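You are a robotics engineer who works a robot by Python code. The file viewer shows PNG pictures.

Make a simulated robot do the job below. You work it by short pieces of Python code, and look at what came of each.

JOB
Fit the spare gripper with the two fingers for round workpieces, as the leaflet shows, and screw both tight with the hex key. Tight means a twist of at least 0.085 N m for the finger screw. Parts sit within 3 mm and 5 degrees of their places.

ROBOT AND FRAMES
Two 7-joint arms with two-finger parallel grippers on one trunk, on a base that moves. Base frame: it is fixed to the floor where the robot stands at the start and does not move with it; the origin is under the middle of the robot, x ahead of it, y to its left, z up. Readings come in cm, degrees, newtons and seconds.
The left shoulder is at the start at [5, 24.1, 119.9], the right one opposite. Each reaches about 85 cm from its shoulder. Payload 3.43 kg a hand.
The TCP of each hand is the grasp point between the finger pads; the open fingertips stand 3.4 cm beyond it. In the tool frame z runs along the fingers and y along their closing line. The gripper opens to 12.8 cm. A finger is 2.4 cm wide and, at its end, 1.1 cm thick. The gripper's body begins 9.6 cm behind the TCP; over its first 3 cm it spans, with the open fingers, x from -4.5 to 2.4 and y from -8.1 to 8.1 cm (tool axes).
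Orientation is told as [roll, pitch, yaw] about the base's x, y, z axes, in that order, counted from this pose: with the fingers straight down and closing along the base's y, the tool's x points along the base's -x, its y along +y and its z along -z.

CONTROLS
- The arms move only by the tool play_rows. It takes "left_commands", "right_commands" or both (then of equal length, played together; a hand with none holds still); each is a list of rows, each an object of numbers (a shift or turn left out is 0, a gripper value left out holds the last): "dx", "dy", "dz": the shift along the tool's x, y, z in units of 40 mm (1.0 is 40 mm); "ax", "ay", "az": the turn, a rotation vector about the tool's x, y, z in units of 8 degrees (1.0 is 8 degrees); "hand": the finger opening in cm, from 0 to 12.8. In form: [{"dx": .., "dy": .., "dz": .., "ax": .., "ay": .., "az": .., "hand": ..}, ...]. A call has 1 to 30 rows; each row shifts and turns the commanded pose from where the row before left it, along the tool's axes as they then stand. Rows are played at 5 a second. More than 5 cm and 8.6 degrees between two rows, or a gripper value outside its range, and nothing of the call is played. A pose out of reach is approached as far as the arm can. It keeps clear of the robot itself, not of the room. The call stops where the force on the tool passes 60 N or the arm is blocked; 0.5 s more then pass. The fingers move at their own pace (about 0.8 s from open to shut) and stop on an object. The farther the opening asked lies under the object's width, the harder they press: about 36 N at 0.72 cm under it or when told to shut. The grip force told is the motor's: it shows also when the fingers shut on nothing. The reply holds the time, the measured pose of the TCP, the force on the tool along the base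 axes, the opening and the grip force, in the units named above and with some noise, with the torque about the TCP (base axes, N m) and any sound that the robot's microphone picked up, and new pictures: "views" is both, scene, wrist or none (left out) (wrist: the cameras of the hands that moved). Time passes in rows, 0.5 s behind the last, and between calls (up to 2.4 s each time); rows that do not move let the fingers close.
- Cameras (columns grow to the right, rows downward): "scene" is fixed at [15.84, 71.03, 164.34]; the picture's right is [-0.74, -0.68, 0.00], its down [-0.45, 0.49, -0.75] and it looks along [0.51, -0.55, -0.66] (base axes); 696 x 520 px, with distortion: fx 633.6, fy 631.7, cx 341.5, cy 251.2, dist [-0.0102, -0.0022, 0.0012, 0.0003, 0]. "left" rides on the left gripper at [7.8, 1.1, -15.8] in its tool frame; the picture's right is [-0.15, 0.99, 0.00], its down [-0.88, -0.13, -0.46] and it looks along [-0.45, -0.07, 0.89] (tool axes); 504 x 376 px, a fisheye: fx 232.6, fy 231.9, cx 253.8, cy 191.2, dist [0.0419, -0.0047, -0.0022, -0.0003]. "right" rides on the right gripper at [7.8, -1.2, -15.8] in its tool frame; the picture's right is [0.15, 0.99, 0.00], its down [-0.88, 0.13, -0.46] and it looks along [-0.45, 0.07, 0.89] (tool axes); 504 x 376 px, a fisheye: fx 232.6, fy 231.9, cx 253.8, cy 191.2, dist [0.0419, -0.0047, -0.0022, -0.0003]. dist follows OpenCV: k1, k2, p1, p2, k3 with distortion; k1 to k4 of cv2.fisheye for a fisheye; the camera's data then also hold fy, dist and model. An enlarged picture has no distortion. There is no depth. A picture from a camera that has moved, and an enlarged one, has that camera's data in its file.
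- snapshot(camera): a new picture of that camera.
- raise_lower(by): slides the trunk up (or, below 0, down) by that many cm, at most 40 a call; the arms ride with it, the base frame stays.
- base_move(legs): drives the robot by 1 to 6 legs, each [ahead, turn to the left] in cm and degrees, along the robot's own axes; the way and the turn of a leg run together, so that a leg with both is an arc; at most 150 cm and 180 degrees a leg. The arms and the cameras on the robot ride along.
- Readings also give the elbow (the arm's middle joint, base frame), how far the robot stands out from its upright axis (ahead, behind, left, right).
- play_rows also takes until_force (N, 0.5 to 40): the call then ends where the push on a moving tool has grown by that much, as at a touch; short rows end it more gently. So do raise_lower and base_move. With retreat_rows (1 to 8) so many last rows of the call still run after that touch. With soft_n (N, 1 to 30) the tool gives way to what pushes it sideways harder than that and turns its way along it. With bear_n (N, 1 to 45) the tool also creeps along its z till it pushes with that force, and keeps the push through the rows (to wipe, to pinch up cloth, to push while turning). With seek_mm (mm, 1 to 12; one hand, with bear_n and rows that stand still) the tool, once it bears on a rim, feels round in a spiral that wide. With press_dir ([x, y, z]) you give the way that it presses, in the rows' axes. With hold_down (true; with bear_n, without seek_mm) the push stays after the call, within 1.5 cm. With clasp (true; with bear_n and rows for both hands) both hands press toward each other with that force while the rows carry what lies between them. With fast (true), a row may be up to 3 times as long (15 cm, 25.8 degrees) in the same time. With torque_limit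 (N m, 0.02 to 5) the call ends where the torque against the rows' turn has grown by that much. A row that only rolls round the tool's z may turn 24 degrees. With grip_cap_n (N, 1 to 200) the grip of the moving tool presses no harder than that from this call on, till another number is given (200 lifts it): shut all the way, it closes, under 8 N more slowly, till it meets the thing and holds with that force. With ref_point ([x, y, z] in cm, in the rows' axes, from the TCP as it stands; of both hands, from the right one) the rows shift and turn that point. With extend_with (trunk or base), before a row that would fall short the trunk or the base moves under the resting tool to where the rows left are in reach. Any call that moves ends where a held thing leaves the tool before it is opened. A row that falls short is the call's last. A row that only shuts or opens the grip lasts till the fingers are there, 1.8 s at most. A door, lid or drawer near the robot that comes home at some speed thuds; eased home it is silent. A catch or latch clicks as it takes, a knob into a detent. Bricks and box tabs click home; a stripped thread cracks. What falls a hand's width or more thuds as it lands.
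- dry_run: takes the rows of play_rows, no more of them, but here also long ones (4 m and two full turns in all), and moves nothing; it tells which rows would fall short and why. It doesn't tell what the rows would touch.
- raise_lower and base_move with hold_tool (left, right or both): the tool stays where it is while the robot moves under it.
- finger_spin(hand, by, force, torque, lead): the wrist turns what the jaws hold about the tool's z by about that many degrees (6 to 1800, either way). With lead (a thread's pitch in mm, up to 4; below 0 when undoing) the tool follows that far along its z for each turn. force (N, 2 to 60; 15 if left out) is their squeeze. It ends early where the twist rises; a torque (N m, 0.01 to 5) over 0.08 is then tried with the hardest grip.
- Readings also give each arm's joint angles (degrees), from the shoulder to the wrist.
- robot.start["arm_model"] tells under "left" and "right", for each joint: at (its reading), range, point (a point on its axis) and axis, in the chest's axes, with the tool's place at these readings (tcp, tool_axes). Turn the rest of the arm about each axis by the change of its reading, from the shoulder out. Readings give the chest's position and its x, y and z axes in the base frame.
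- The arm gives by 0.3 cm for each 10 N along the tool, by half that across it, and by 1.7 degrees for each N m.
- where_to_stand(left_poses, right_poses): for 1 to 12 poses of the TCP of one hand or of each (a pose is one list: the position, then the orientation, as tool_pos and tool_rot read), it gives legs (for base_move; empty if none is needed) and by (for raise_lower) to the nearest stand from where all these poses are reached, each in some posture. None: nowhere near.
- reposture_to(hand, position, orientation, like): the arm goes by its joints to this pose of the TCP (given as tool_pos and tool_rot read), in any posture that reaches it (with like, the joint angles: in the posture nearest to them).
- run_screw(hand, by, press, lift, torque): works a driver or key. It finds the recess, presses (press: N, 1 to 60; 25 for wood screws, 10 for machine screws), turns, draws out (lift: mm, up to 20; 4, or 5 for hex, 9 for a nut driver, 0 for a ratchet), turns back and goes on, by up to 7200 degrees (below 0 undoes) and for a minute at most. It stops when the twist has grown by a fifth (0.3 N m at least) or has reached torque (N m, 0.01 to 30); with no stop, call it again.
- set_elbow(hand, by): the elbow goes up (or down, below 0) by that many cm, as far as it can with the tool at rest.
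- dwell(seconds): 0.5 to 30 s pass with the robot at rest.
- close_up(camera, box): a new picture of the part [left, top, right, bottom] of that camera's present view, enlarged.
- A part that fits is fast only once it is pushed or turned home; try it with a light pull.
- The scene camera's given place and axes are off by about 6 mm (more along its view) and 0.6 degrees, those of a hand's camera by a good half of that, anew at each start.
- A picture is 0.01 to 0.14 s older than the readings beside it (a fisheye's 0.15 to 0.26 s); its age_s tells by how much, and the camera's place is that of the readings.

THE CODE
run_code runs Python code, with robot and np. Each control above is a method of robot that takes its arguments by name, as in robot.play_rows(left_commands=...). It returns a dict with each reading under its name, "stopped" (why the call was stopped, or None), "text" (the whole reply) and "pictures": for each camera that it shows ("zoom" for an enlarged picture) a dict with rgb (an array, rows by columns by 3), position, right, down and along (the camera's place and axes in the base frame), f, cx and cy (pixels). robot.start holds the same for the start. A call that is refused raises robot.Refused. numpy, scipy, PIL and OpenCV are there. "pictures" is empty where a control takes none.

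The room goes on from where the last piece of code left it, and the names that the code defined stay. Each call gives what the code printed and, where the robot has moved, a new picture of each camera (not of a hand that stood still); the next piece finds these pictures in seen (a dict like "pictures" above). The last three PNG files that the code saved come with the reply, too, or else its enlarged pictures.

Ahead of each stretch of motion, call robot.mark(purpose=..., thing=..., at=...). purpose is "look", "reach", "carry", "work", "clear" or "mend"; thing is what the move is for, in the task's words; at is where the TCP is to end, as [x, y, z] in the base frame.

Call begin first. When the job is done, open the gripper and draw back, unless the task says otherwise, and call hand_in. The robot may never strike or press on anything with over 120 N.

Request:
begin()

```text
The code runs in /workdir/runs/start0.
time: 0.0
left_tool_pos: [36.08, 25.17, 123.59]
left_tool_rot: [0.0, 0.0, 0.1]
left_contact_force: [-0.2, 0.4, 1.1]
left_wrist_torque: [-0.02, -0.03, -0.01]
left_width: 12.76
left_grasp_force: 0.0
left_joint angles: [-18.3, 136.3, 48.7, 102.3, 137.5, -97.6, 43.1]
left_elbow: [13.38, 44.32, 141.82]
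right_tool_pos: [44.03, -2.76, 112.26]
right_tool_rot: [-0.1, 0.0, 0.0]
right_contact_force: [0.0, 0.6, 0.1]
right_wrist_torque: [-0.02, 0.01, 0.02]
right_width: 12.8
right_grasp_force: 0.1
right_joint angles: [121.7, 14.6, -102.4, 86.4, -59.3, 88.8, -111.9]
right_elbow: [31.44, -30.0, 135.95]
trunk travel left (down, up): [-37.1, 3.0]
robot x, y, heading: [0.01, -0.07, 0.3]
stands out: [48.5, 28.0, 51.9, 36.3]
chest position: [-0.0, -0.09, 120.03]
chest axes: [[1.0, 0.0, 0.0], [0.0, 1.0, 0.0], [0.0, 0.0, 1.0]]
at 0 s; pictures: scene, right, left
```

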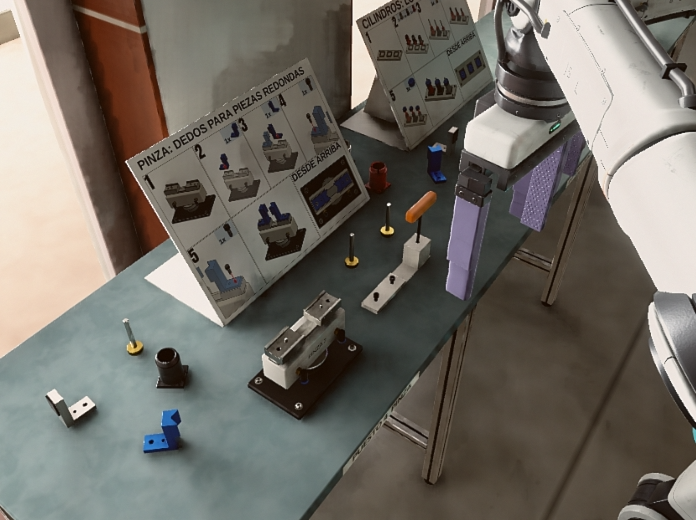

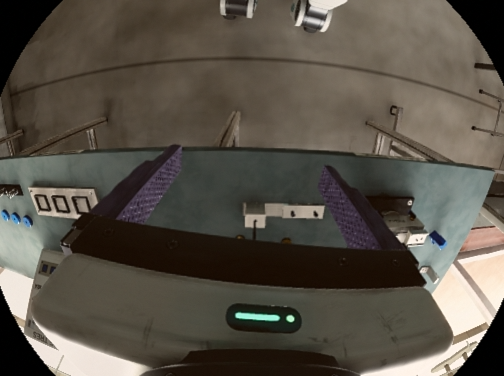

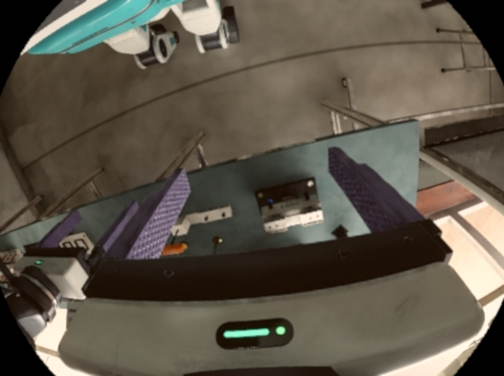

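```python
print(robot.start.keys())
for k,v in robot.start['pictures'].items():
    print(k,{a:(b if a!='rgb' else b.shape) for a,b in v.items()})
print(robot.start['arm_model'])
a=robot.close_up(camera='scene',box=[120,50,380,330])
b=robot.close_up(camera='scene',box=[130,140,260,240])
c=robot.close_up(camera='scene',box=[240,80,370,180])
print(a['text'])
```

```text
dict_keys(['stopped', 'text', 'time', 'left_tool_pos', 'left_tool_rot', 'left_contact_force', 'left_wrist_torque', 'left_width', 'left_grasp_force', 'left_joint angles', 'left_elbow', 'right_tool_pos', 'right_tool_rot', 'right_contact_force', 'right_wrist_torque', 'right_width', 'right_grasp_force', 'right_joint angles', 'right_elbow', 'trunk travel left (down, up)', 'robot x, y, heading', 'stands out', 'chest position', 'chest axes', 'pictures', 'arm_model'])
scene {'position': array([ 15.84,  71.03, 164.34]), 'right': array([-0.7371, -0.6757,  0.    ]), 'down': array([-0.4468,  0.4874, -0.7502]), 'along': array([ 0.5069, -0.553 , -0.6612]), 'f': 633.6, 'cx': 341.5, 'cy': 251.2, 'fy': 631.7, 'dist': array([-0.0102, -0.0022,  0.0012,  0.0003,  0.    ]), 'model': 'radial', 'age_s': 0.109, 'rgb': (520, 696, 3)}
right {'position': array([ 36.18,  -3.85, 128.27]), 'right': array([-0.1467,  0.9892, -0.0011]), 'down': array([0.8806, 0.1311, 0.4554]), 'along': array([ 0.4506,  0.0658, -0.8903]), 'f': 232.6, 'cx': 253.8, 'cy': 191.2, 'fy': 231.9, 'dist': array([ 0.0419, -0.0047, -0.0022, -0.0003]), 'model': 'fisheye', 'age_s': 0.22, 'rgb': (376, 504, 3)}
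left {'position': array([ 28.41,  26.41, 139.56]), 'right': array([0.1452, 0.9894, 0.0015]), 'down': array([ 0.8801, -0.1299,  0.4567]), 'along': array([ 0.4521, -0.065 , -0.8897]), 'f': 232.6, 'cx': 253.8, 'cy': 191.2, 'fy': 231.9, 'dist': array([ 0.0419, -0.0047, -0.0022, -0.0003]), 'model': 'fisheye', 'age_s': 0.207, 'rgb': (376, 504, 3)}
{'left': {'at': [-18.31, 136.33, 48.7, 102.26, 137.52, -97.62, 43.14], 'range': [[-66.0, 170.0], [-23.0, 147.0], [-147.0, 147.0], [2.0, 144.0], [-164.0, 164.0], [-115.0, 115.0], [-172.0, 172.0]], 'point': [[5.0, 17.68, 0.0], [5.0, 24.12, 0.0], [7.11, 30.54, 6.39], [13.62, 44.44, 21.86], [21.35, 39.05, 24.6], [36.1, 25.23, 27.31], [36.11, 25.23, 21.81]], 'axis': [[0.0, -1.0, 0.0], [0.9494, 0.0, -0.3142], [-0.2272, -0.6906, -0.6867], [0.57, 0.4774, -0.6687], [-0.7233, 0.6776, -0.1329], [-0.6836, -0.7299, -0.0009], [-0.0008, -0.0005, 1.0]], 'slides': [False, False, False, False, False, False, False], 'tcp': [36.12, 25.24, 3.71], 'tool_axes': [[-1.0, -0.0003, -0.0008], [-0.0003, 1.0, 0.0005], [0.0008, 0.0005, -1.0]]}, 'right': {'at': [121.71, 14.55, -102.37, 86.37, -59.26, 88.79, -111.89], 'range': [[-66.0, 170.0], [-23.0, 147.0], [-147.0, 147.0], [2.0, 144.0], [-164.0, 164.0], [-115.0, 115.0], [-172.0, 172.0]], 'point': [[5.0, -17.67, 0.0], [5.0, -24.11, 0.0], [12.66, -26.45, 4.73], [31.17, -30.01, 15.67], [36.35, -21.73, 16.49], [43.96, -2.81, 16.06], [43.96, -2.8, 10.56]], 'axis': [[0.0, -1.0, 0.0], [0.5257, 0.0, -0.8507], [0.8234, -0.2512, 0.5088], [-0.4676, 0.2074, 0.8592], [0.3729, 0.9276, -0.021], [-0.9278, 0.373, 0.0], [0.0001, 0.0001, -1.0]], 'slides': [False, False, False, False, False, False, False], 'tcp': [43.96, -2.8, -7.54], 'tool_axes': [[-1.0, 0.0002, -0.0001], [0.0002, 1.0, 0.0001], [0.0001, 0.0001, -1.0]]}}
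1.84 times; it has an f, cx and cy of its own
at 0 s; pictures: 002_zoom.png, 003_zoom.png, 004_zoom.png
```

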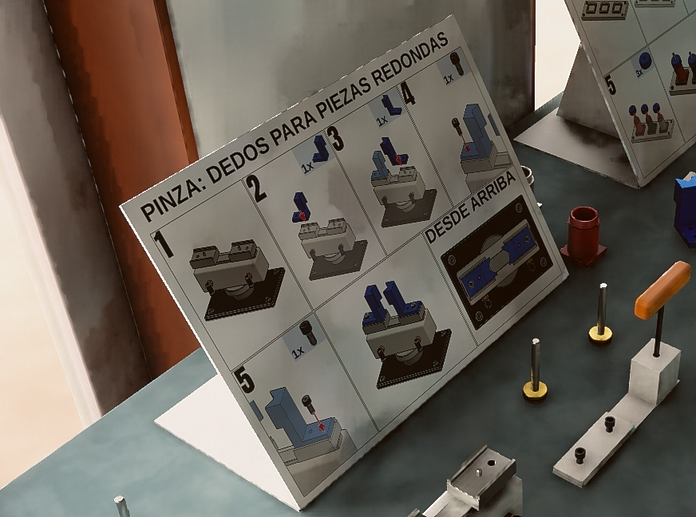

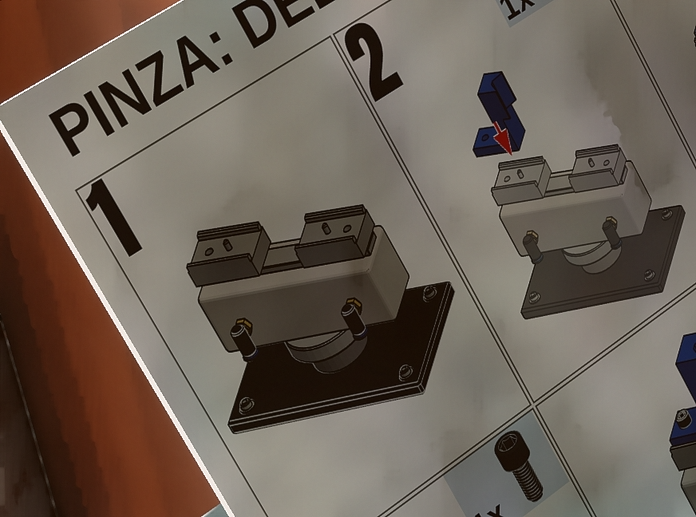

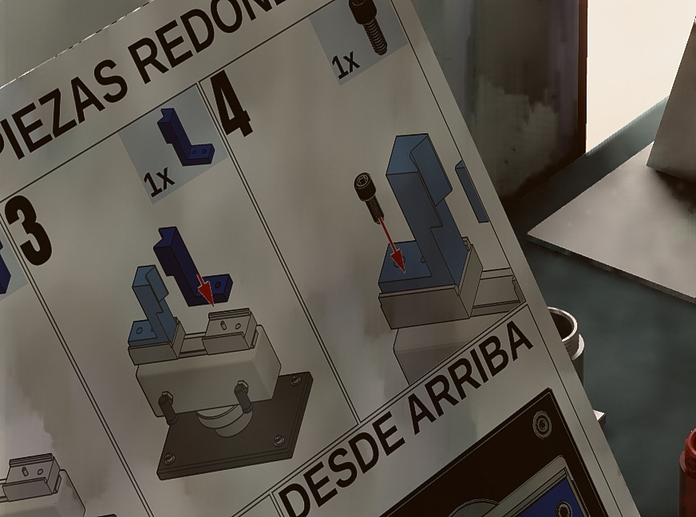

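```python
a=robot.close_up(camera='scene',box=[180,220,290,320])
b=robot.close_up(camera='scene',box=[235,185,335,270])
c=robot.close_up(camera='scene',box=[280,145,380,235])
```

```text
at 0 s; pictures: 005_zoom.png, 006_zoom.png, 007_zoom.png
```

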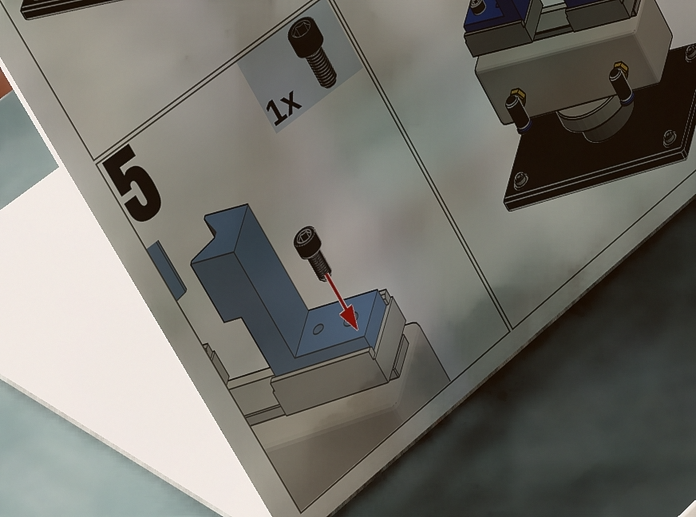

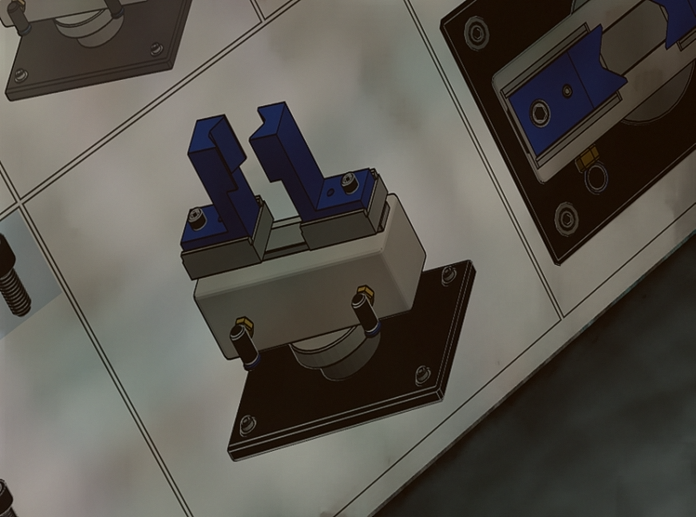

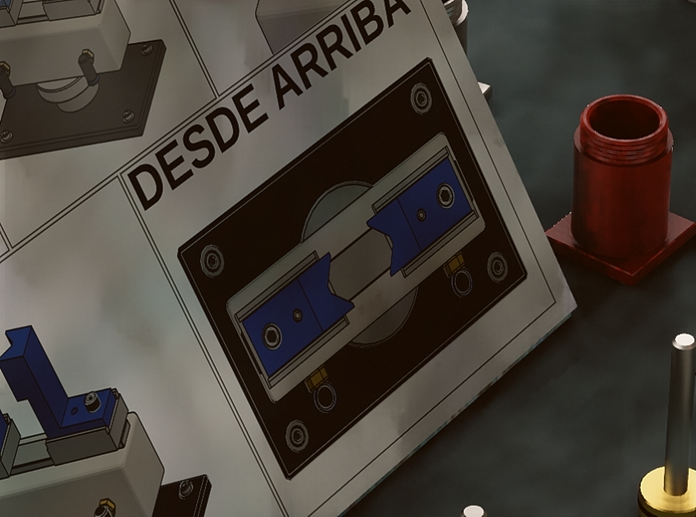

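```python
a=robot.close_up(camera='scene',box=[235,280,385,425])
b=robot.close_up(camera='scene',box=[30,310,220,470])
c=robot.close_up(camera='scene',box=[330,170,470,320])
```

```text
at 0 s; pictures: 008_zoom.png, 009_zoom.png, 010_zoom.png
```

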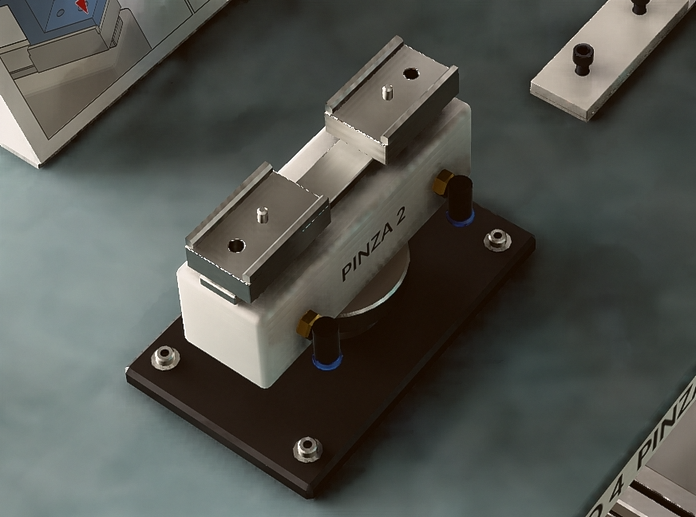

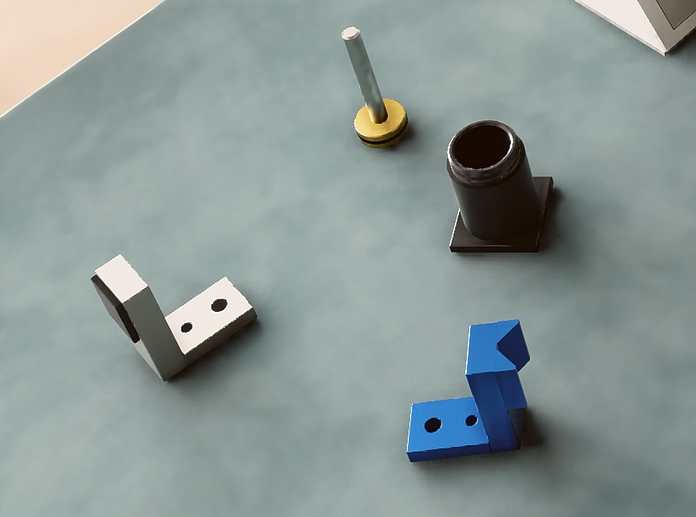

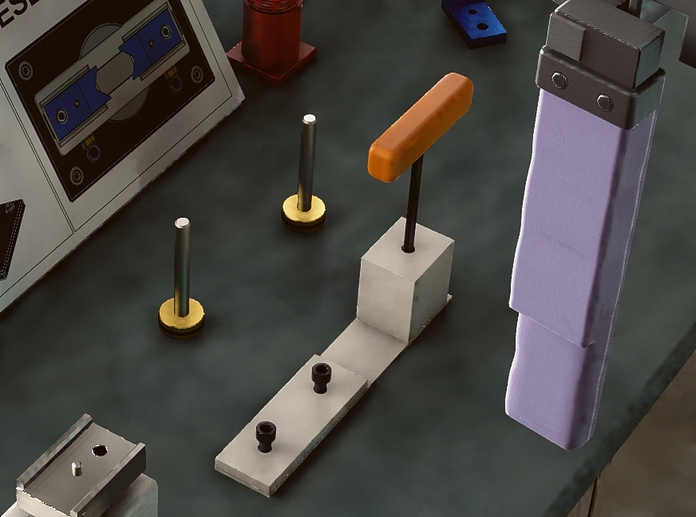

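```python
a=robot.close_up(camera='scene',box=[390,110,490,195])
b=robot.close_up(camera='right',box=[220,170,460,300])
c=robot.close_up(camera='left',box=[150,150,370,270])
```

```text
at 0 s; pictures: 011_zoom.png, 012_zoom.png, 013_zoom.png
```

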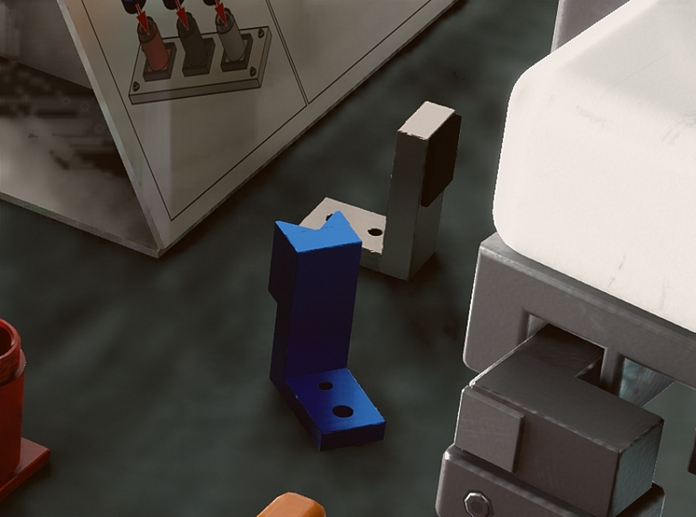

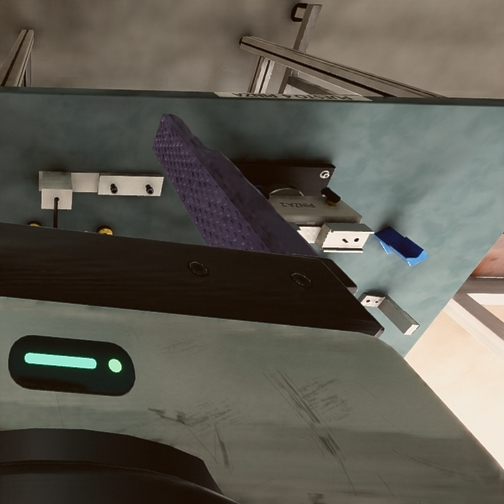

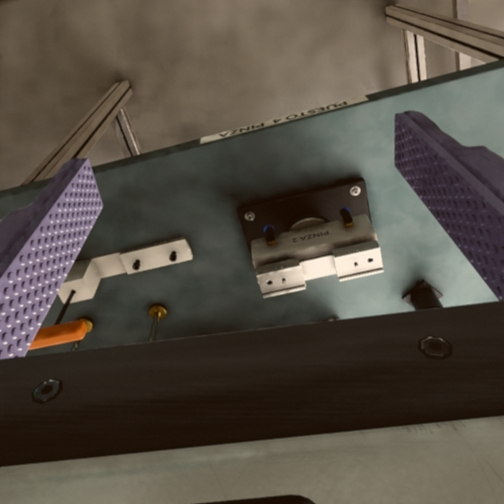

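```python
import cv2, pickle
from PIL import Image, ImageDraw
from scipy.spatial.transform import Rotation as Rot
from scipy.optimize import least_squares
np.set_printoptions(precision=3,suppress=True)
def camR(p): return np.array([p['right'],p['down'],p['along']],float).T
def ray(p,u,v):
    K=np.array([[p['f'],0,p['cx']],[0,p.get('fy',p['f']),p['cy']],[0,0,1]],float)
    pt=np.array([[[u,v]]],float)
    m=p.get('model')
    if m=='fisheye': n=cv2.fisheye.undistortPoints(pt,K,np.array(p['dist'],float))[0,0]
    elif m=='radial': n=cv2.undistortPoints(pt,K,np.array(p['dist'],float))[0,0]
    else: n=np.array([(u-p['cx'])/p['f'],(v-p['cy'])/p.get('fy',p['f'])])
    d=camR(p)@np.array([n[0],n[1],1.]); return np.array(p['position'],float),d/np.linalg.norm(d)
def proj(p,X):
    X=np.atleast_2d(np.array(X,float)); c=(X-np.array(p['position']))@camR(p)
    K=np.array([[p['f'],0,p['cx']],[0,p.get('fy',p['f']),p['cy']],[0,0,1]],float)
    m=p.get('model')
    if m=='fisheye': return cv2.fisheye.projectPoints(c[None],np.zeros(3),np.zeros(3),K,np.array(p['dist'],float))[0][0]
    if m=='radial': return cv2.projectPoints(c,np.zeros(3),np.zeros(3),K,np.array(p['dist'],float))[0][:,0]
    return np.c_[c[:,0]/c[:,2]*K[0,0]+K[0,2],c[:,1]/c[:,2]*K[1,1]+K[1,2]]
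def onz(p,u,v,z):
    o,d=ray(p,u,v); return o+d*(z-o[2])/d[2]
def tri(obs):
    A=np.zeros((3,3));b=np.zeros(3);rs=[ray(*o) for o in obs]
    for o,d in rs:
        M=np.eye(3)-np.outer(d,d);A+=M;b+=M@o
    X=np.linalg.solve(A,b)
    return X,[round(float(np.linalg.norm(np.cross(X-o,d))),3) for o,d in rs]
def zoom(cam,box):
    r=robot.close_up(camera=cam,box=[float(x) for x in box]); return r['pictures']['zoom']
def zc(cam,u,v,w,h=None):
    h=h or w
    return zoom(cam,[u-w/2,v-h/2,u+w/2,v+h/2])
S0=robot.start['pictures']
Z={}
Z['s_grip']=zc('scene',305,345,150,150)
Z['l_grip']=zc('left',291,207,80,80)
Z['r_grip']=zc('right',402,220,70,70)
for k,v in Z.items(): print(k,{a:(b if a!='rgb' else b.shape) for a,b in v.items()})
```

```text
s_grip {'position': array([ 15.84,  71.03, 164.34]), 'right': array([-0.737, -0.676,  0.   ]), 'down': array([-0.447,  0.487, -0.75 ]), 'along': array([ 0.507, -0.553, -0.661]), 'f': 2177.7, 'cx': 473.5, 'cy': -64.8, 'age_s': 0.109, 'rgb': (517, 696, 3)}
l_grip {'position': array([ 28.41,  26.41, 139.56]), 'right': array([0.145, 0.989, 0.002]), 'down': array([ 0.88 , -0.13 ,  0.457]), 'along': array([ 0.452, -0.065, -0.89 ]), 'f': 1394.8, 'cx': 17.0, 'cy': 150.9, 'age_s': 0.207, 'rgb': (504, 504, 3)}
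r_grip {'position': array([ 36.18,  -3.85, 128.27]), 'right': array([-0.147,  0.989, -0.001]), 'down': array([0.881, 0.131, 0.455]), 'along': array([ 0.451,  0.066, -0.89 ]), 'f': 1058.7, 'cx': -554.1, 'cy': 84.4, 'age_s': 0.22, 'rgb': (504, 504, 3)}
at 0 s; pictures: 014_zoom.png, 015_zoom.png, 016_zoom.png
```

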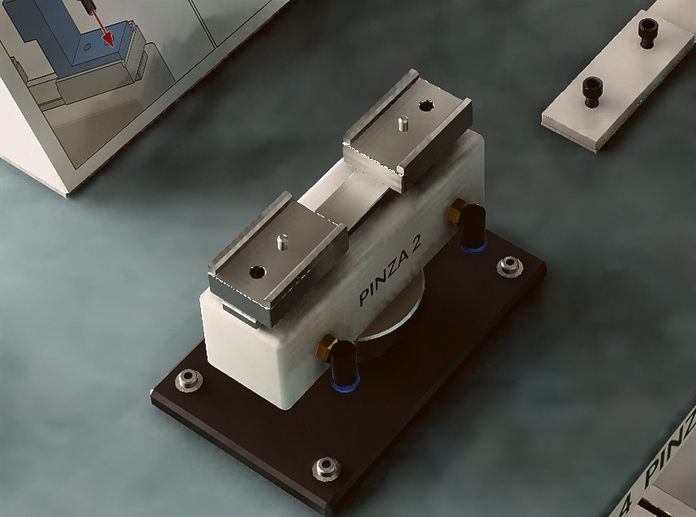

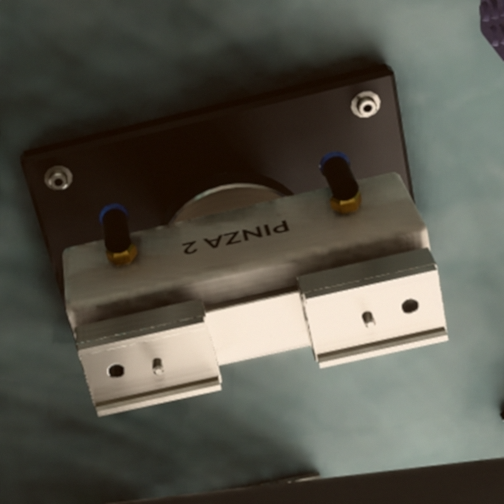

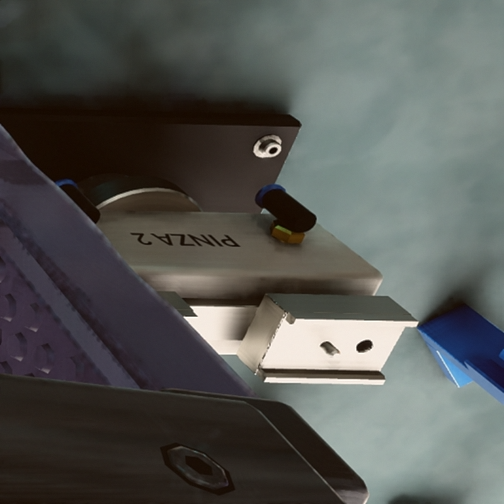

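```python
s,l,r=Z['s_grip'],Z['l_grip'],Z['r_grip']
print('holeL',tri([(s,257,272),(l,409.5,306),(r,364.5,346)]))
print('holeR',tri([(s,426,105),(l,116,371)]))
print('boltNL',tri([(s,326,465),(l,367,106),(r,272,149)]))
print('boltNR',tri([(s,510,263),(l,58,180)]))
print('pinL top',tri([(s,282,238),(l,369,323),(r,335,351)]))
print('pinR top',tri([(s,403.5,120),(l,158,370)]))
Z['s_scr']=zc('scene',395,270,110,110)
Z['l_scr']=zc('left',200,228,80,80)
Z['r_scr']=zc('right',283,218,90,90)
```

```text
holeL (array([59.065, 36.018, 96.637]), [1.15, 0.697, 0.825])
holeR (array([59.621, 25.581, 98.423]), [0.771, 0.771])
boltNL (array([55.12 , 36.471, 88.002]), [1.168, 0.777, 0.822])
boltNR (array([55.879, 24.244, 90.232]), [0.759, 0.759])
pinL top (array([59.207, 34.433, 97.145]), [1.201, 0.669, 0.891])
pinR top (array([59.477, 27.094, 98.816]), [0.745, 0.745])
at 0 s; pictures: 017_zoom.png, 018_zoom.png, 019_zoom.png
```

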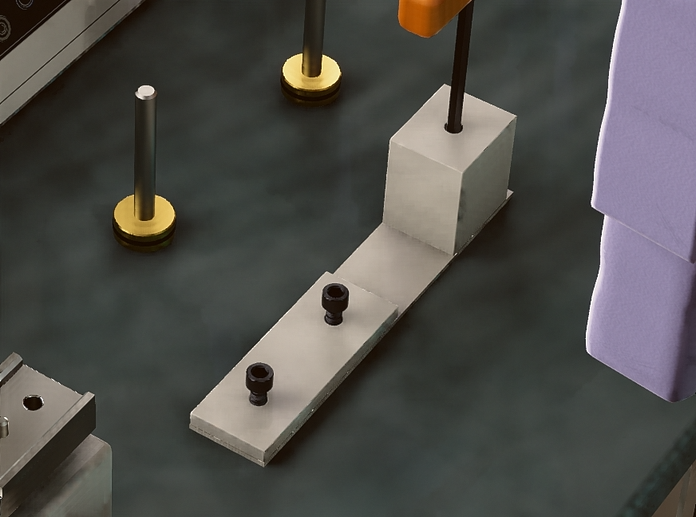

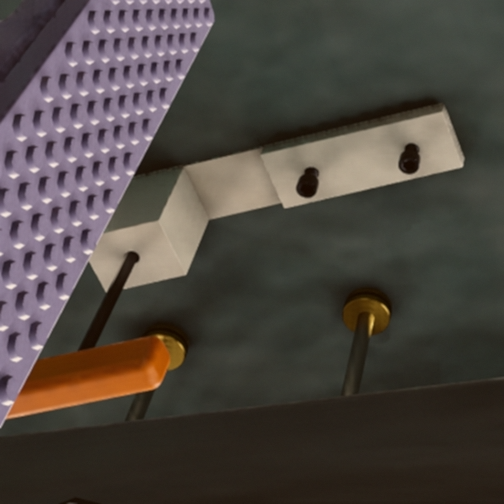

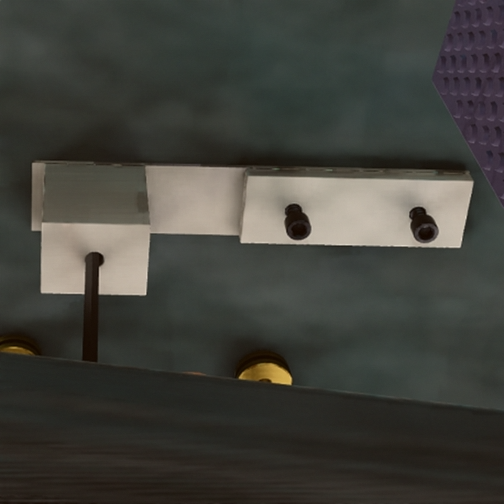

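```python
for i in range(3):
    r=robot.snapshot(camera='right'); p=r['pictures']['right']; print(r['text'], p['position'],p['right'].tolist(),p['along'].tolist())
print(r.keys())
Z['s_f1']=zc('scene',465,250,130,130)
Z['s_f2']=zc('scene',545,190,116,116)
Z['s_b1']=zc('scene',163,432,60,60)
```

```text
taken [ 36.18  -3.85 128.27] [-0.1467, 0.9892, -0.0011] [0.4506, 0.0658, -0.8903]
taken [ 36.18  -3.85 128.27] [-0.1467, 0.9892, -0.0011] [0.4506, 0.0658, -0.8903]
taken [ 36.18  -3.85 128.27] [-0.1467, 0.9892, -0.0011] [0.4506, 0.0658, -0.8903]
dict_keys(['stopped', 'text', 'taken', 'pictures'])
at 0 s; pictures: 023_zoom.png, 024_zoom.png, 025_zoom.png
```

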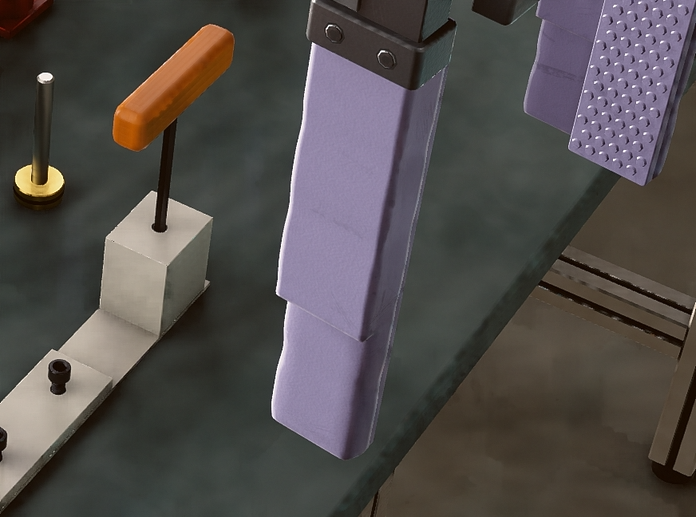

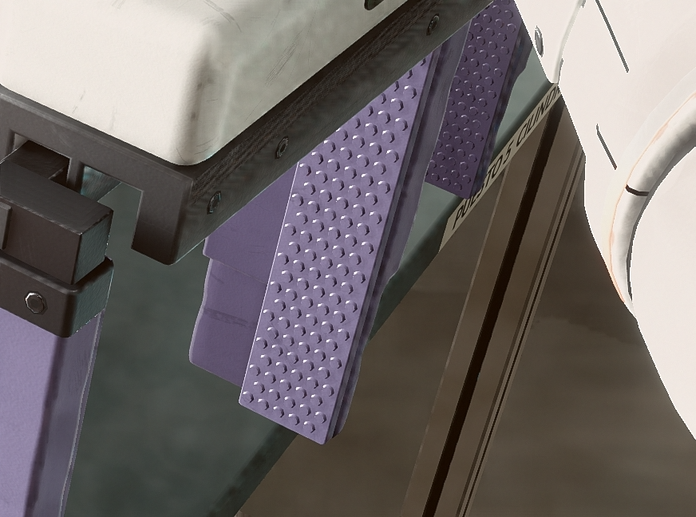

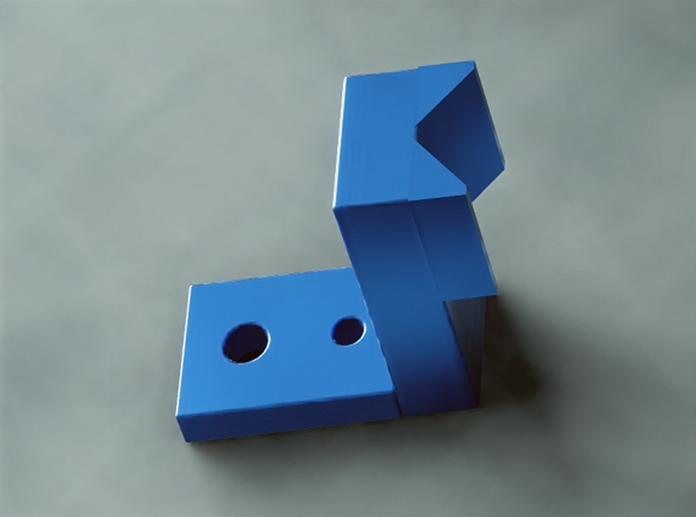

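```python
Z['l_fa']=zc('left',175,185,84,84)
Z['l_fb']=zc('left',345,165,84,84)
Z['r_fa']=zc('right',168,160,84,84)
Z['r_fb']=zc('right',335,185,84,84)
def save(name,*ims):
    h=max(i.shape[0] for i in ims)
    Image.fromarray(np.hstack([np.pad(np.asarray(i,np.uint8),((0,h-i.shape[0]),(0,0),(0,0))) for i in ims])).save(name)
save('a.png',Z['l_fa']['rgb'],Z['l_fb']['rgb'])
save('b.png',Z['r_fa']['rgb'],Z['r_fb']['rgb'])
R0=np.diag([-1.,1,-1])
def rpy2R(rpy): return Rot.from_euler('xyz',rpy,degrees=True).as_matrix()@R0
def R2rpy(R): return Rot.from_matrix(R@R0.T).as_euler('xyz',degrees=True)
for h in ['left','right']:
    P=np.array(robot.start['arm_model'][h]['tcp'])+robot.start['chest position'];R=rpy2R(robot.start[h+'_tool_rot'])
    for k,sy in (('fa',-1),('fb',1)):
        print(h,k,proj(Z[h[0]+'_'+k],[P+R@np.array([sx*1.2,sy*6.4,3.4]) for sx in (1,-1)]))
    print('scene',proj(Z['s_f2'],[P+R@np.array([sx*1.2,-6.4,3.4]) for sx in (1,-1)]))
```

```text
left fa [[302.601 167.149]
 [342.307 292.262]]
left fb [[103.137 184.061]
 [104.374 311.987]]
scene [[326.493 489.971]
 [238.739 447.085]]
right fa [[351.029 215.059]
 [350.803 344.62 ]]
right fb [[167.351 171.324]
 [128.936 295.611]]
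scene [[466.858 242.511]
 [402.031 214.755]]
at 0 s; pictures: a.png, b.png
```

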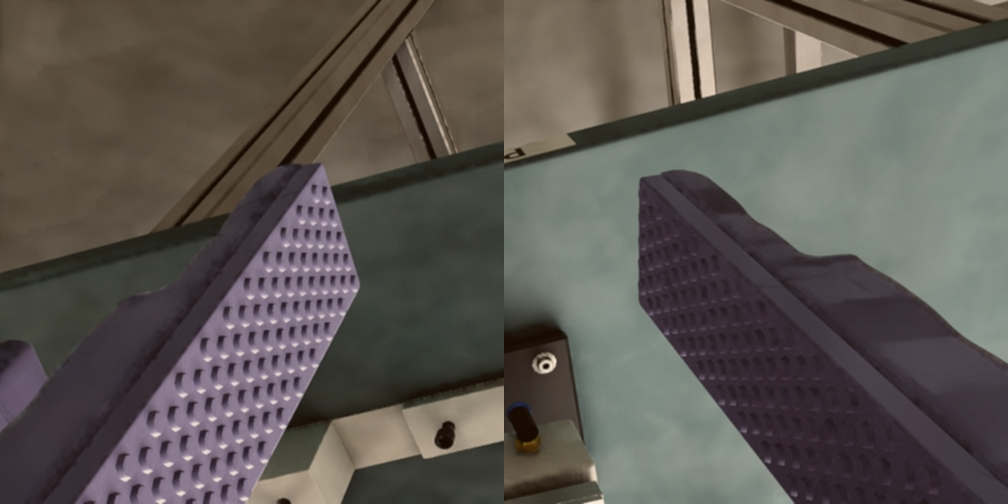

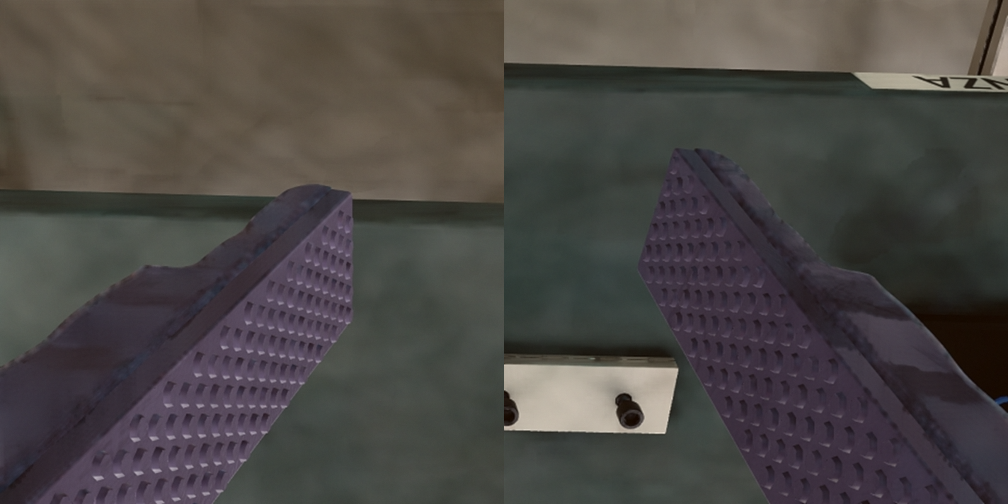

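```python
MOUNT={}
for h,pos in (('left',[7.8,1.1,-15.8]),('right',[7.8,-1.2,-15.8])):
    Rt=np.array(robot.start['arm_model'][h]['tool_axes']).T
    Rt=Rot.from_matrix(Rt).as_matrix()
    MOUNT[h]=(np.array(pos),Rt.T@Rot.from_matrix(camR(S0[h])).as_matrix())
    print(MOUNT[h][1].T.round(4).tolist())
def toolpose(p,h):
    Rc=Rot.from_matrix(camR(p)).as_matrix(); Rt=Rc@MOUNT[h][1].T
    return np.array(p['position'])-Rt@MOUNT[h][0],Rt
CAL={c:np.zeros(6) for c in ('scene','left','right')}
def cor(p,c,x=None):
    x=CAL[c] if x is None else x
    q=dict(p);R=Rot.from_matrix(camR(p)).as_matrix();q['position']=np.array(p['position'])+R@x[:3]
    R2=R@Rot.from_rotvec(np.radians(x[3:])).as_matrix();q['right'],q['down'],q['along']=R2.T
    return q
CN={'s':'scene','l':'left','r':'right'}
def C(k): return cor(Z[k],CN[k[0]])
OBS=[]   # (key,u,v,name)
FIX=[]   # (key,u,v,X,sigma px)
def add(k,**d):
    for n,(u,v) in d.items(): OBS.append((k,u,v,n))
add('s_grip',holeL=(257,272),holeR=(426,105),boltNL=(326,463),boltNR=(510,261),pinL=(282,238),pinR=(403.5,120))
add('l_grip',holeL=(409.5,306),holeR=(116,371),boltNL=(367,106),boltNR=(58,180),pinL=(369,323),pinR=(158,370))
add('r_grip',holeL=(364.5,346),boltNL=(272,149),pinL=(335,351))
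add('s_scr',scrA=(259,370),scrB=(335,291),pFL=(190,414),pNL=(264,452),pFR=(328,272),pNR=(398,308),kh=(453.5,128),bFL=(389,141),bNL=(462,171),bNR=(517,116),bFR=(445,84))
add('l_scr',scrA=(408,166),scrB=(306,189),pFL=(464,165),pNL=(442,109),pFR=(283,208),pNR=(261,153),kh=(132,257),bFL=(187,274),bNL=(160,221),bFR=(106,290))
add('r_scr',scrA=(426,232),scrB=(299,229),pFL=(461,247),pNL=(473,181),pFR=(241,242),pNR=(247,176),kh=(94,259),bFL=(147,295),bNL=(150,225),bNR=(41,223),bFR=(41,293))
PL,RL=toolpose(S0['left'],'left');PR,RR=toolpose(S0['right'],'right')
def tip(P,R,sx,sy,w=12.8): return P+R@np.array([sx*1.2,sy*w/2,3.4])
FIX+=[('l_fa',321,164,(PL,RL,1,-1,12.8)),('l_fa',360,287,(PL,RL,-1,-1,12.8)),('l_fb',136,178,(PL,RL,1,1,12.8)),('l_fb',135.5,301,(PL,RL,-1,1,12.8)),
 ('r_fa',352,192,(PR,RR,1,-1,12.8)),('r_fa',352,323,(PR,RR,-1,-1,12.8)),('r_fb',171,149,(PR,RR,1,1,12.8)),('r_fb',135,268,(PR,RR,-1,1,12.8)),
 ('s_f2',325,444,(PL,RL,1,-1,12.8)),('s_f2',240,403,(PL,RL,-1,-1,12.8)),('s_f2',470,199,(PR,RR,1,-1,12.8))]
SAMEZ=[['holeL','holeR'],['pinL','pinR'],['boltNL','boltNR'],['scrA','scrB'],['pFL','pNL','pFR','pNR'],['kh','bFL','bNL','bNR','bFR']]
LM={}
def BA(verbose=True):
    global FG
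    names=sorted({o[3] for o in OBS if len({q[0] for q in OBS if q[3]==o[3]})>1})
    obs=[o for o in OBS if o[3] in names]
    X0=[tri([(C(o[0]),o[1],o[2]) for o in obs if o[3]==n])[0] for n in names]
    keys=sorted({o[0] for o in obs}|{f[0] for f in FIX})
    def res(x,det=False):
        cal={'scene':x[:6],'left':x[6:12],'right':x[12:18]};fg=x[18:21];X=x[21:].reshape(-1,3)
        cams={k:cor(Z[k],CN[k[0]],cal[CN[k[0]]]) for k in keys}
        r=[];d=[]
        for k,u,v,n in obs:
            e=proj(cams[k],X[names.index(n)])[0]-[u,v];r+=list(e/1.5);d.append((k,n,e))
        for k,u,v,(P,R,sx,sy,w) in FIX:
            e=proj(cams[k],P+R@np.array([sx*(1.2+fg[0]),sy*(w/2+fg[1]),3.4+fg[2]]))[0]-[u,v];r+=list(e/2.5);d.append((k,'fix',e))
        for g in SAMEZ:
            g=[names.index(n) for n in g if n in names]
            if len(g)>1: r+=list((X[g,2]-X[g,2].mean())/0.01)
        r+=list(x[:6]/[.6,.6,.9,.6,.6,.6])+list(x[6:18]/.35)+list(fg/.1)
        return d if det else np.array(r)
    s=least_squares(res,np.r_[CAL['scene'],CAL['left'],CAL['right'],0,0,0,np.ravel(X0)],loss='soft_l1',f_scale=2)
    x=s.x;CAL.update(scene=x[:6],left=x[6:12],right=x[12:18]);FG=x[18:21]
    sd=np.sqrt(np.diag(np.linalg.inv(s.jac.T@s.jac)))
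    for i,n in enumerate(names): LM[n]=x[21+3*i:24+3*i]
    print('cal',CAL,'finger',FG,'cost',s.cost);print('sd',sd[:21])
    if verbose:
        for i,n in enumerate(names): print(n,LM[n],sd[21+3*i:24+3*i])
    print([(k,n,e.round(1).tolist()) for k,n,e in res(x,True) if np.linalg.norm(e)>2.5])
BA()
```

```text
[[-0.1455, 0.9894, -0.0009], [-0.8804, -0.1299, -0.4561], [-0.4513, -0.0656, 0.8899]]
[[0.1469, 0.9892, 0.0012], [-0.8806, 0.1313, -0.4553], [-0.4505, 0.0658, 0.8903]]
cal {'scene': array([-0.101,  0.004,  0.072, -1.001, -0.005, -0.267]), 'left': array([-0.286,  0.102,  0.331, -0.176,  0.094,  0.203]), 'right': array([ 0.098,  0.423,  0.041, -0.103,  0.204,  0.315])} finger [-0.041  0.026 -0.008] cost 13.213890900557114
sd [0.198 0.204 0.482 0.166 0.145 0.168 0.068 0.081 0.184 0.178 0.156 0.126
 0.095 0.101 0.185 0.24  0.236 0.115 0.018 0.057 0.096]
bFL [63.795  2.739 90.381] [0.203 0.088 0.287]
bFR [64.231 -1.248 90.381] [0.207 0.101 0.287]
bNL [60.722  2.319 90.382] [0.184 0.086 0.287]
bNR [61.137 -1.64  90.381] [0.188 0.1   0.287]
boltNL [55.356 36.942 87.387] [0.202 0.162 0.353]
boltNR [56.878 23.864 87.387] [0.205 0.112 0.353]
holeL [59.312 36.418 96.108] [0.202 0.148 0.296]
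holeR [60.607 25.316 96.108] [0.211 0.102 0.296]
kh [62.47   0.523 90.381] [0.195 0.093 0.287]
pFL [62.257 15.623 86.689] [0.207 0.089 0.314]
pFR [63.285  6.665 86.69 ] [0.211 0.091 0.314]
pNL [59.139 15.21  86.689] [0.188 0.086 0.314]
pNR [60.176  6.346 86.688] [0.191 0.089 0.314]
pinL [59.456 34.82  96.608] [0.198 0.14  0.288]
pinR [60.408 26.898 96.608] [0.207 0.106 0.288]
scrA [60.959 13.402 88.139] [0.193 0.083 0.302]
scrB [61.511  8.47  88.139] [0.195 0.084 0.302]
[]
at 0 s; pictures: none, as the robot has not moved
```

```python
def vert(p,X,u,v):
    o,d=ray(p,u,v);t=np.dot(X[:2]-o[:2],d[:2])/np.dot(d[:2],d[:2]);return o+t*d
print('table',vert(C('s_scr'),LM['pNL'],265,466),vert(C('s_scr'),LM['pFL'],191,428))
TZ=86.0
p=C('s_b1')
b=onz(p,186,442,TZ);print('heel bottom',b,'top',vert(p,b,176,416))
b2=onz(p,402,416,TZ);print('upright back bottom',b2,vert(p,b2,333,208)); print('front bottom',onz(p,480,407,TZ))
zf=vert(p,b,176,416)[2];zt=vert(p,b2,333,208)[2]
for n,(u,v) in dict(h1=(190,286),h2=(176,416),big=(246,343),small=(349,330)).items(): print(n,onz(p,u,v,zf))
for n,(u,v) in dict(t1=(343,77),t2=(333,208),t3=(467,194),t4=(474,61),v=(416,133)).items(): print(n,onz(p,u,v,zt))
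Z['s_b2']=zc('scene',440,158,70,70)
Z['s_key']=zc('scene',420,228,90,90)
Z['r_b1']=zc('right',436,248,50,50)
sc=cor(S0['scene'],'scene')
for n,(u,v) in dict(leafL=(222,326),leafR=(370,198),leaf2L=(410,150),blackcyl=(172,378),piston=(134,350),flat=(75,412),p2=(352,263),p3=(388,232),red=(378,187),flat2=(447,148),edge1=(310,515),edge2=(470,305)).items(): print(n,onz(sc,u,v,TZ))
```

```text
table [59.088 15.171 85.972] [62.206 15.58  85.967]
heel bottom [65.868 56.057 86.   ] top [65.867 56.053 86.778]
upright back bottom [63.74  53.468 86.   ] [63.73  53.44  91.962]
front bottom [62.962 52.532 86.   ]
h1 [67.65  54.574 86.778]
h2 [65.867 56.053 86.778]
big [66.136 54.56  86.778]
small [65.129 53.312 86.778]
t1 [65.532 51.972 91.962]
t2 [63.73  53.44  91.962]
t3 [62.441 51.917 91.962]
t4 [64.285 50.424 91.962]
v [63.886 51.803 91.962]
leafL [75.866 34.296 86.   ]
leafR [80.526 -7.823 86.   ]
leaf2L [ 85.464 -27.174  86.   ]
blackcyl [73.352 45.991 86.   ]
piston [82.104 46.83  86.   ]
flat [78.663 59.04  86.   ]
p2 [70.382  8.881 86.   ]
p3 [71.115 -2.139 86.   ]
red [ 81.75  -11.769  86.   ]
flat2 [ 79.912 -33.469  86.   ]
edge1 [43.342 46.824 86.   ]
edge2 [49.004  3.033 86.   ]
at 0 s; pictures: 030_zoom.png, 031_zoom.png, 032_zoom.png
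```

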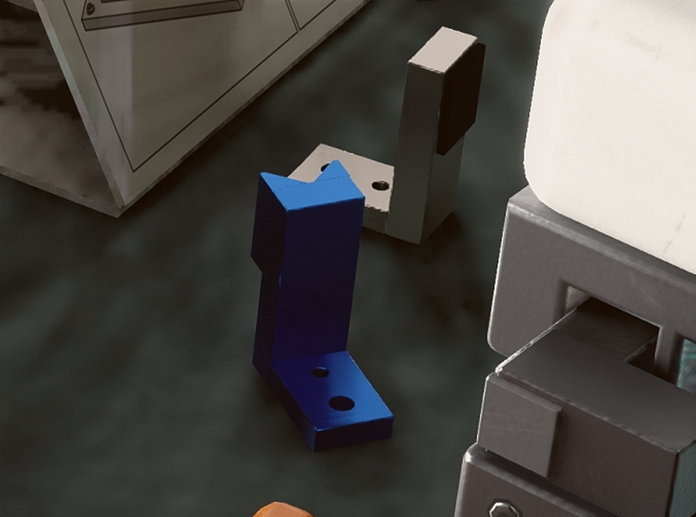

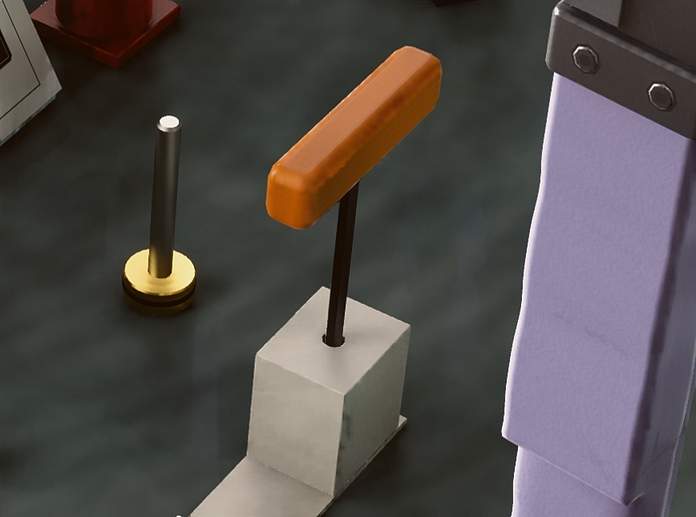

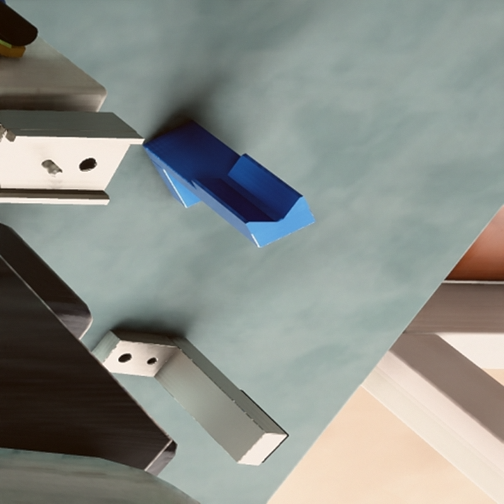

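```python
add('s_b1',A_t1=(343,77),A_t2=(333,208),A_t3=(467,194),A_t4=(474,61),A_h1=(190,286),A_fb=(480,407))
add('r_b1',A_t1=(260,247),A_t2=(316,220),A_t3=(303,195),A_t4=(246,221),A_h1=(187,208),A_fb=(191,118))
SAMEZ.append(['A_t1','A_t2','A_t3','A_t4'])
BA()
print('table',vert(C('s_scr'),LM['pNL'],265,466),vert(C('s_scr'),LM['pFL'],191,428))
def Rz(a): return Rot.from_euler('z',a,degrees=True).as_matrix()
def fpt(n,d):
    heel,back,front,tipx,hw,zf,zt,zv=d
    s=1 if n[-1]=='l' else -1
    return {'heelb':[heel,s*hw,0],'heelt':[heel,s*hw,zf],'backb':[back,s*hw,0],'backf':[back,s*hw,zf],'backt':[back,s*hw,zt],'frontb':[front,s*hw,0],'tipt':[tipx,s*hw,zt],'tipb':[tipx,s*hw,zv],'big':[-1.6,0,zf],'small':[0,0,zf]}[n[:-2]]
oA=[('s_b1','heelb_l',186,442),('s_b1','heelt_l',176,416),('s_b1','heelt_r',190,286),('s_b1','big_c',246,343),('s_b1','small_c',349,330),('s_b1','backt_r',343,77),('s_b1','backt_l',333,208),('s_b1','tipt_l',467,194),('s_b1','tipt_r',474,61),('s_b1','backb_l',402,416),('s_b1','frontb_l',480,407),('s_b1','tipb_l',496,294),
('r_b1','backt_r',260,247),('r_b1','backt_l',316,220),('r_b1','tipt_l',303,195),('r_b1','tipt_r',246,221),('r_b1','heelt_r',187,208),('r_b1','frontb_l',191,118)]
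oB=[('s_b2','heelb_l',315,451),('s_b2','heelt_l',316,429),('s_b2','heelt_r',394,416),('s_b2','heelb_r',392,437),('s_b2','big_c',342,403),('s_b2','small_c',320,372),('s_b2','backt_l',287,210),('s_b2','backt_r',364,196),('s_b2','tipt_l',260,172),('s_b2','tipt_r',337,159),('s_b2','backf_r',346,350)]
def rr(x):
    r=[]
    for o,q in ((oA,x[0:3]),(oB,x[3:6])):
        for k,n,u,v in o: r+=list(proj(C(k),np.array([q[0],q[1],x[6]])+Rz(q[2])@fpt(n,x[7:]))[0]-[u,v])
    return r
s=least_squares(rr,[65.1,53.3,-129,74,-23,20,86,-2.6,.8,2,2.8,1.18,.8,6,3.4]);print(s.x,np.abs(s.fun).max())
FA,FB,TZ,FD=s.x[:3],s.x[3:6],s.x[6],s.x[7:]
p=C('s_key')
print('handle top centre',vert(p,LM['kh'],354,112),'shaft top',vert(p,LM['kh'],349,190))
```

```text
cal {'scene': array([-0.122, -0.025,  0.055, -1.011,  0.009, -0.208]), 'left': array([-0.288,  0.101,  0.319, -0.179,  0.098,  0.222]), 'right': array([ 0.103,  0.431,  0.028, -0.091,  0.192,  0.289])} finger [-0.04   0.031 -0.006] cost 14.932581120196527
sd [0.196 0.199 0.465 0.162 0.145 0.161 0.068 0.08  0.183 0.175 0.155 0.125
 0.091 0.099 0.183 0.235 0.225 0.112 0.018 0.057 0.096]
A_fb [63.072 52.511 85.907] [0.277 0.254 0.428]
A_h1 [67.789 54.547 86.671] [0.318 0.272 0.439]
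A_t1 [65.649 51.941 91.877] [0.287 0.244 0.377]
A_t2 [63.839 53.415 91.878] [0.275 0.253 0.378]
A_t3 [62.549 51.893 91.878] [0.263 0.241 0.377]
A_t4 [64.385 50.396 91.878] [0.275 0.233 0.377]
bFL [63.788  2.737 90.386] [0.197 0.086 0.278]
bFR [64.223 -1.25  90.386] [0.201 0.098 0.278]
bNL [60.715  2.318 90.387] [0.179 0.084 0.278]
bNR [61.128 -1.641 90.386] [0.183 0.098 0.278]
boltNL [55.365 36.947 87.384] [0.195 0.16  0.337]
boltNR [56.889 23.865 87.384] [0.197 0.112 0.337]
holeL [59.317 36.419 96.112] [0.194 0.146 0.284]
holeR [60.616 25.313 96.112] [0.201 0.103 0.284]
kh [62.463  0.521 90.386] [0.189 0.09  0.278]
pFL [62.259 15.622 86.689] [0.2   0.089 0.302]
pFR [63.282  6.662 86.689] [0.204 0.09  0.302]
pNL [59.139 15.21  86.688] [0.182 0.086 0.302]
pNR [60.174  6.345 86.688] [0.185 0.087 0.302]
pinL [59.461 34.82  96.615] [0.191 0.138 0.277]
pinR [60.416 26.897 96.615] [0.198 0.106 0.277]
scrA [60.959 13.401 88.14 ] [0.187 0.083 0.291]
scrB [61.508  8.469 88.14 ] [0.189 0.083 0.291]
[('r_fa', 'fix', [0.2, -2.6])]
table [59.092 15.174 85.976] [62.21  15.582 85.974]
[  65.209   53.335 -130.984   75.413  -23.416  -26.909   85.284   -2.592
    0.711    1.832    2.746   -0.548    1.323    6.58     3.023] 65.8355218212331
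handle top centre [62.587  0.603 99.212] shaft top [62.498  0.545 96.302]
at 0 s; pictures: none, as the robot has not moved
```

```python
oA=[(k,n[:-1]+{'l':'r','r':'l','c':'c'}[n[-1]],u,v) for k,n,u,v in oA]
s=least_squares(rr,[65.1,53.3,-129,74,-23,20,86,-2.6,.8,2,2.8,1.18,.8,6,3.4]);print(s.x,np.abs(s.fun).max())
FA,FB,TZ,FD=s.x[:3],s.x[3:6],s.x[6],s.x[7:]
def fw(q,v,z=None): return np.array([q[0],q[1],TZ if z is None else z])+Rz(q[2])@np.array(v,float)
ax=LM['holeL']-LM['holeR'];JY=np.degrees(np.arctan2(ax[1],ax[0]));print('jaw heading',JY)
gA=fw(FA,[1.6,0,6.5]);gB=fw(FB,[1.6,0,6.5]);print(gA,gB)
pA=fw([*LM['pinL'][:2],JY-180],[1.6,0,6.5],96.1);pB=fw([*LM['pinR'][:2],JY],[1.6,0,6.5],96.1);print(pA,pB)
Lp=[[*gA,0,0,FA[2]],[*(gA+[0,0,14]),0,0,FA[2]],[*pA,0,0,JY-180],[*(pA+[0,0,6]),0,0,JY-180]]
Rp=[[*gB,0,0,FB[2]],[*(gB+[0,0,16]),0,0,FB[2]],[*pB,0,0,JY],[*(pB+[0,0,6]),0,0,JY],[62.5,.5,100,0,0,JY],[62.5,.5,116,0,0,JY],[59.3,36.4,114,0,0,JY],[61,13.4,91,0,0,JY]]
f=lambda L:[[float(x) for x in p] for p in L]
print(robot.where_to_stand(left_poses=f(Lp),right_poses=f(Rp))['text'])
print(robot.where_to_stand(left_poses=f(Lp),right_poses=f(Rp[:4]))['text'])
print(robot.where_to_stand(left_poses=f(Lp))['text'])
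print(robot.where_to_stand(right_poses=f(Rp[:4]))['text'])
```

```text
[  65.249   53.297 -129.549   75.327  -23.093  -30.11    85.916   -2.582
    0.794    1.994    2.786    1.177    0.753    5.959    3.148] 1.5503026266414395
jaw heading 96.67060959371643
[64.23  52.064 92.416] [ 76.711 -23.895  92.416]
[ 59.647  33.231 102.6  ] [ 60.23   28.486 102.6  ]
legs: [[0.0, 36.9], [37.5, 0.0], [0.0, -36.9]]
by: 0.0
legs: [[0.0, 26.6], [33.54, 0.0], [0.0, -26.6]]
by: 0.0
legs: [[0.0, 26.6], [16.77, 0.0], [0.0, -26.6]]
by: 0.0
legs: [[0.0, 26.6], [33.54, 0.0], [0.0, -26.6]]
by: 0.0
at 0 s; pictures: scene
```

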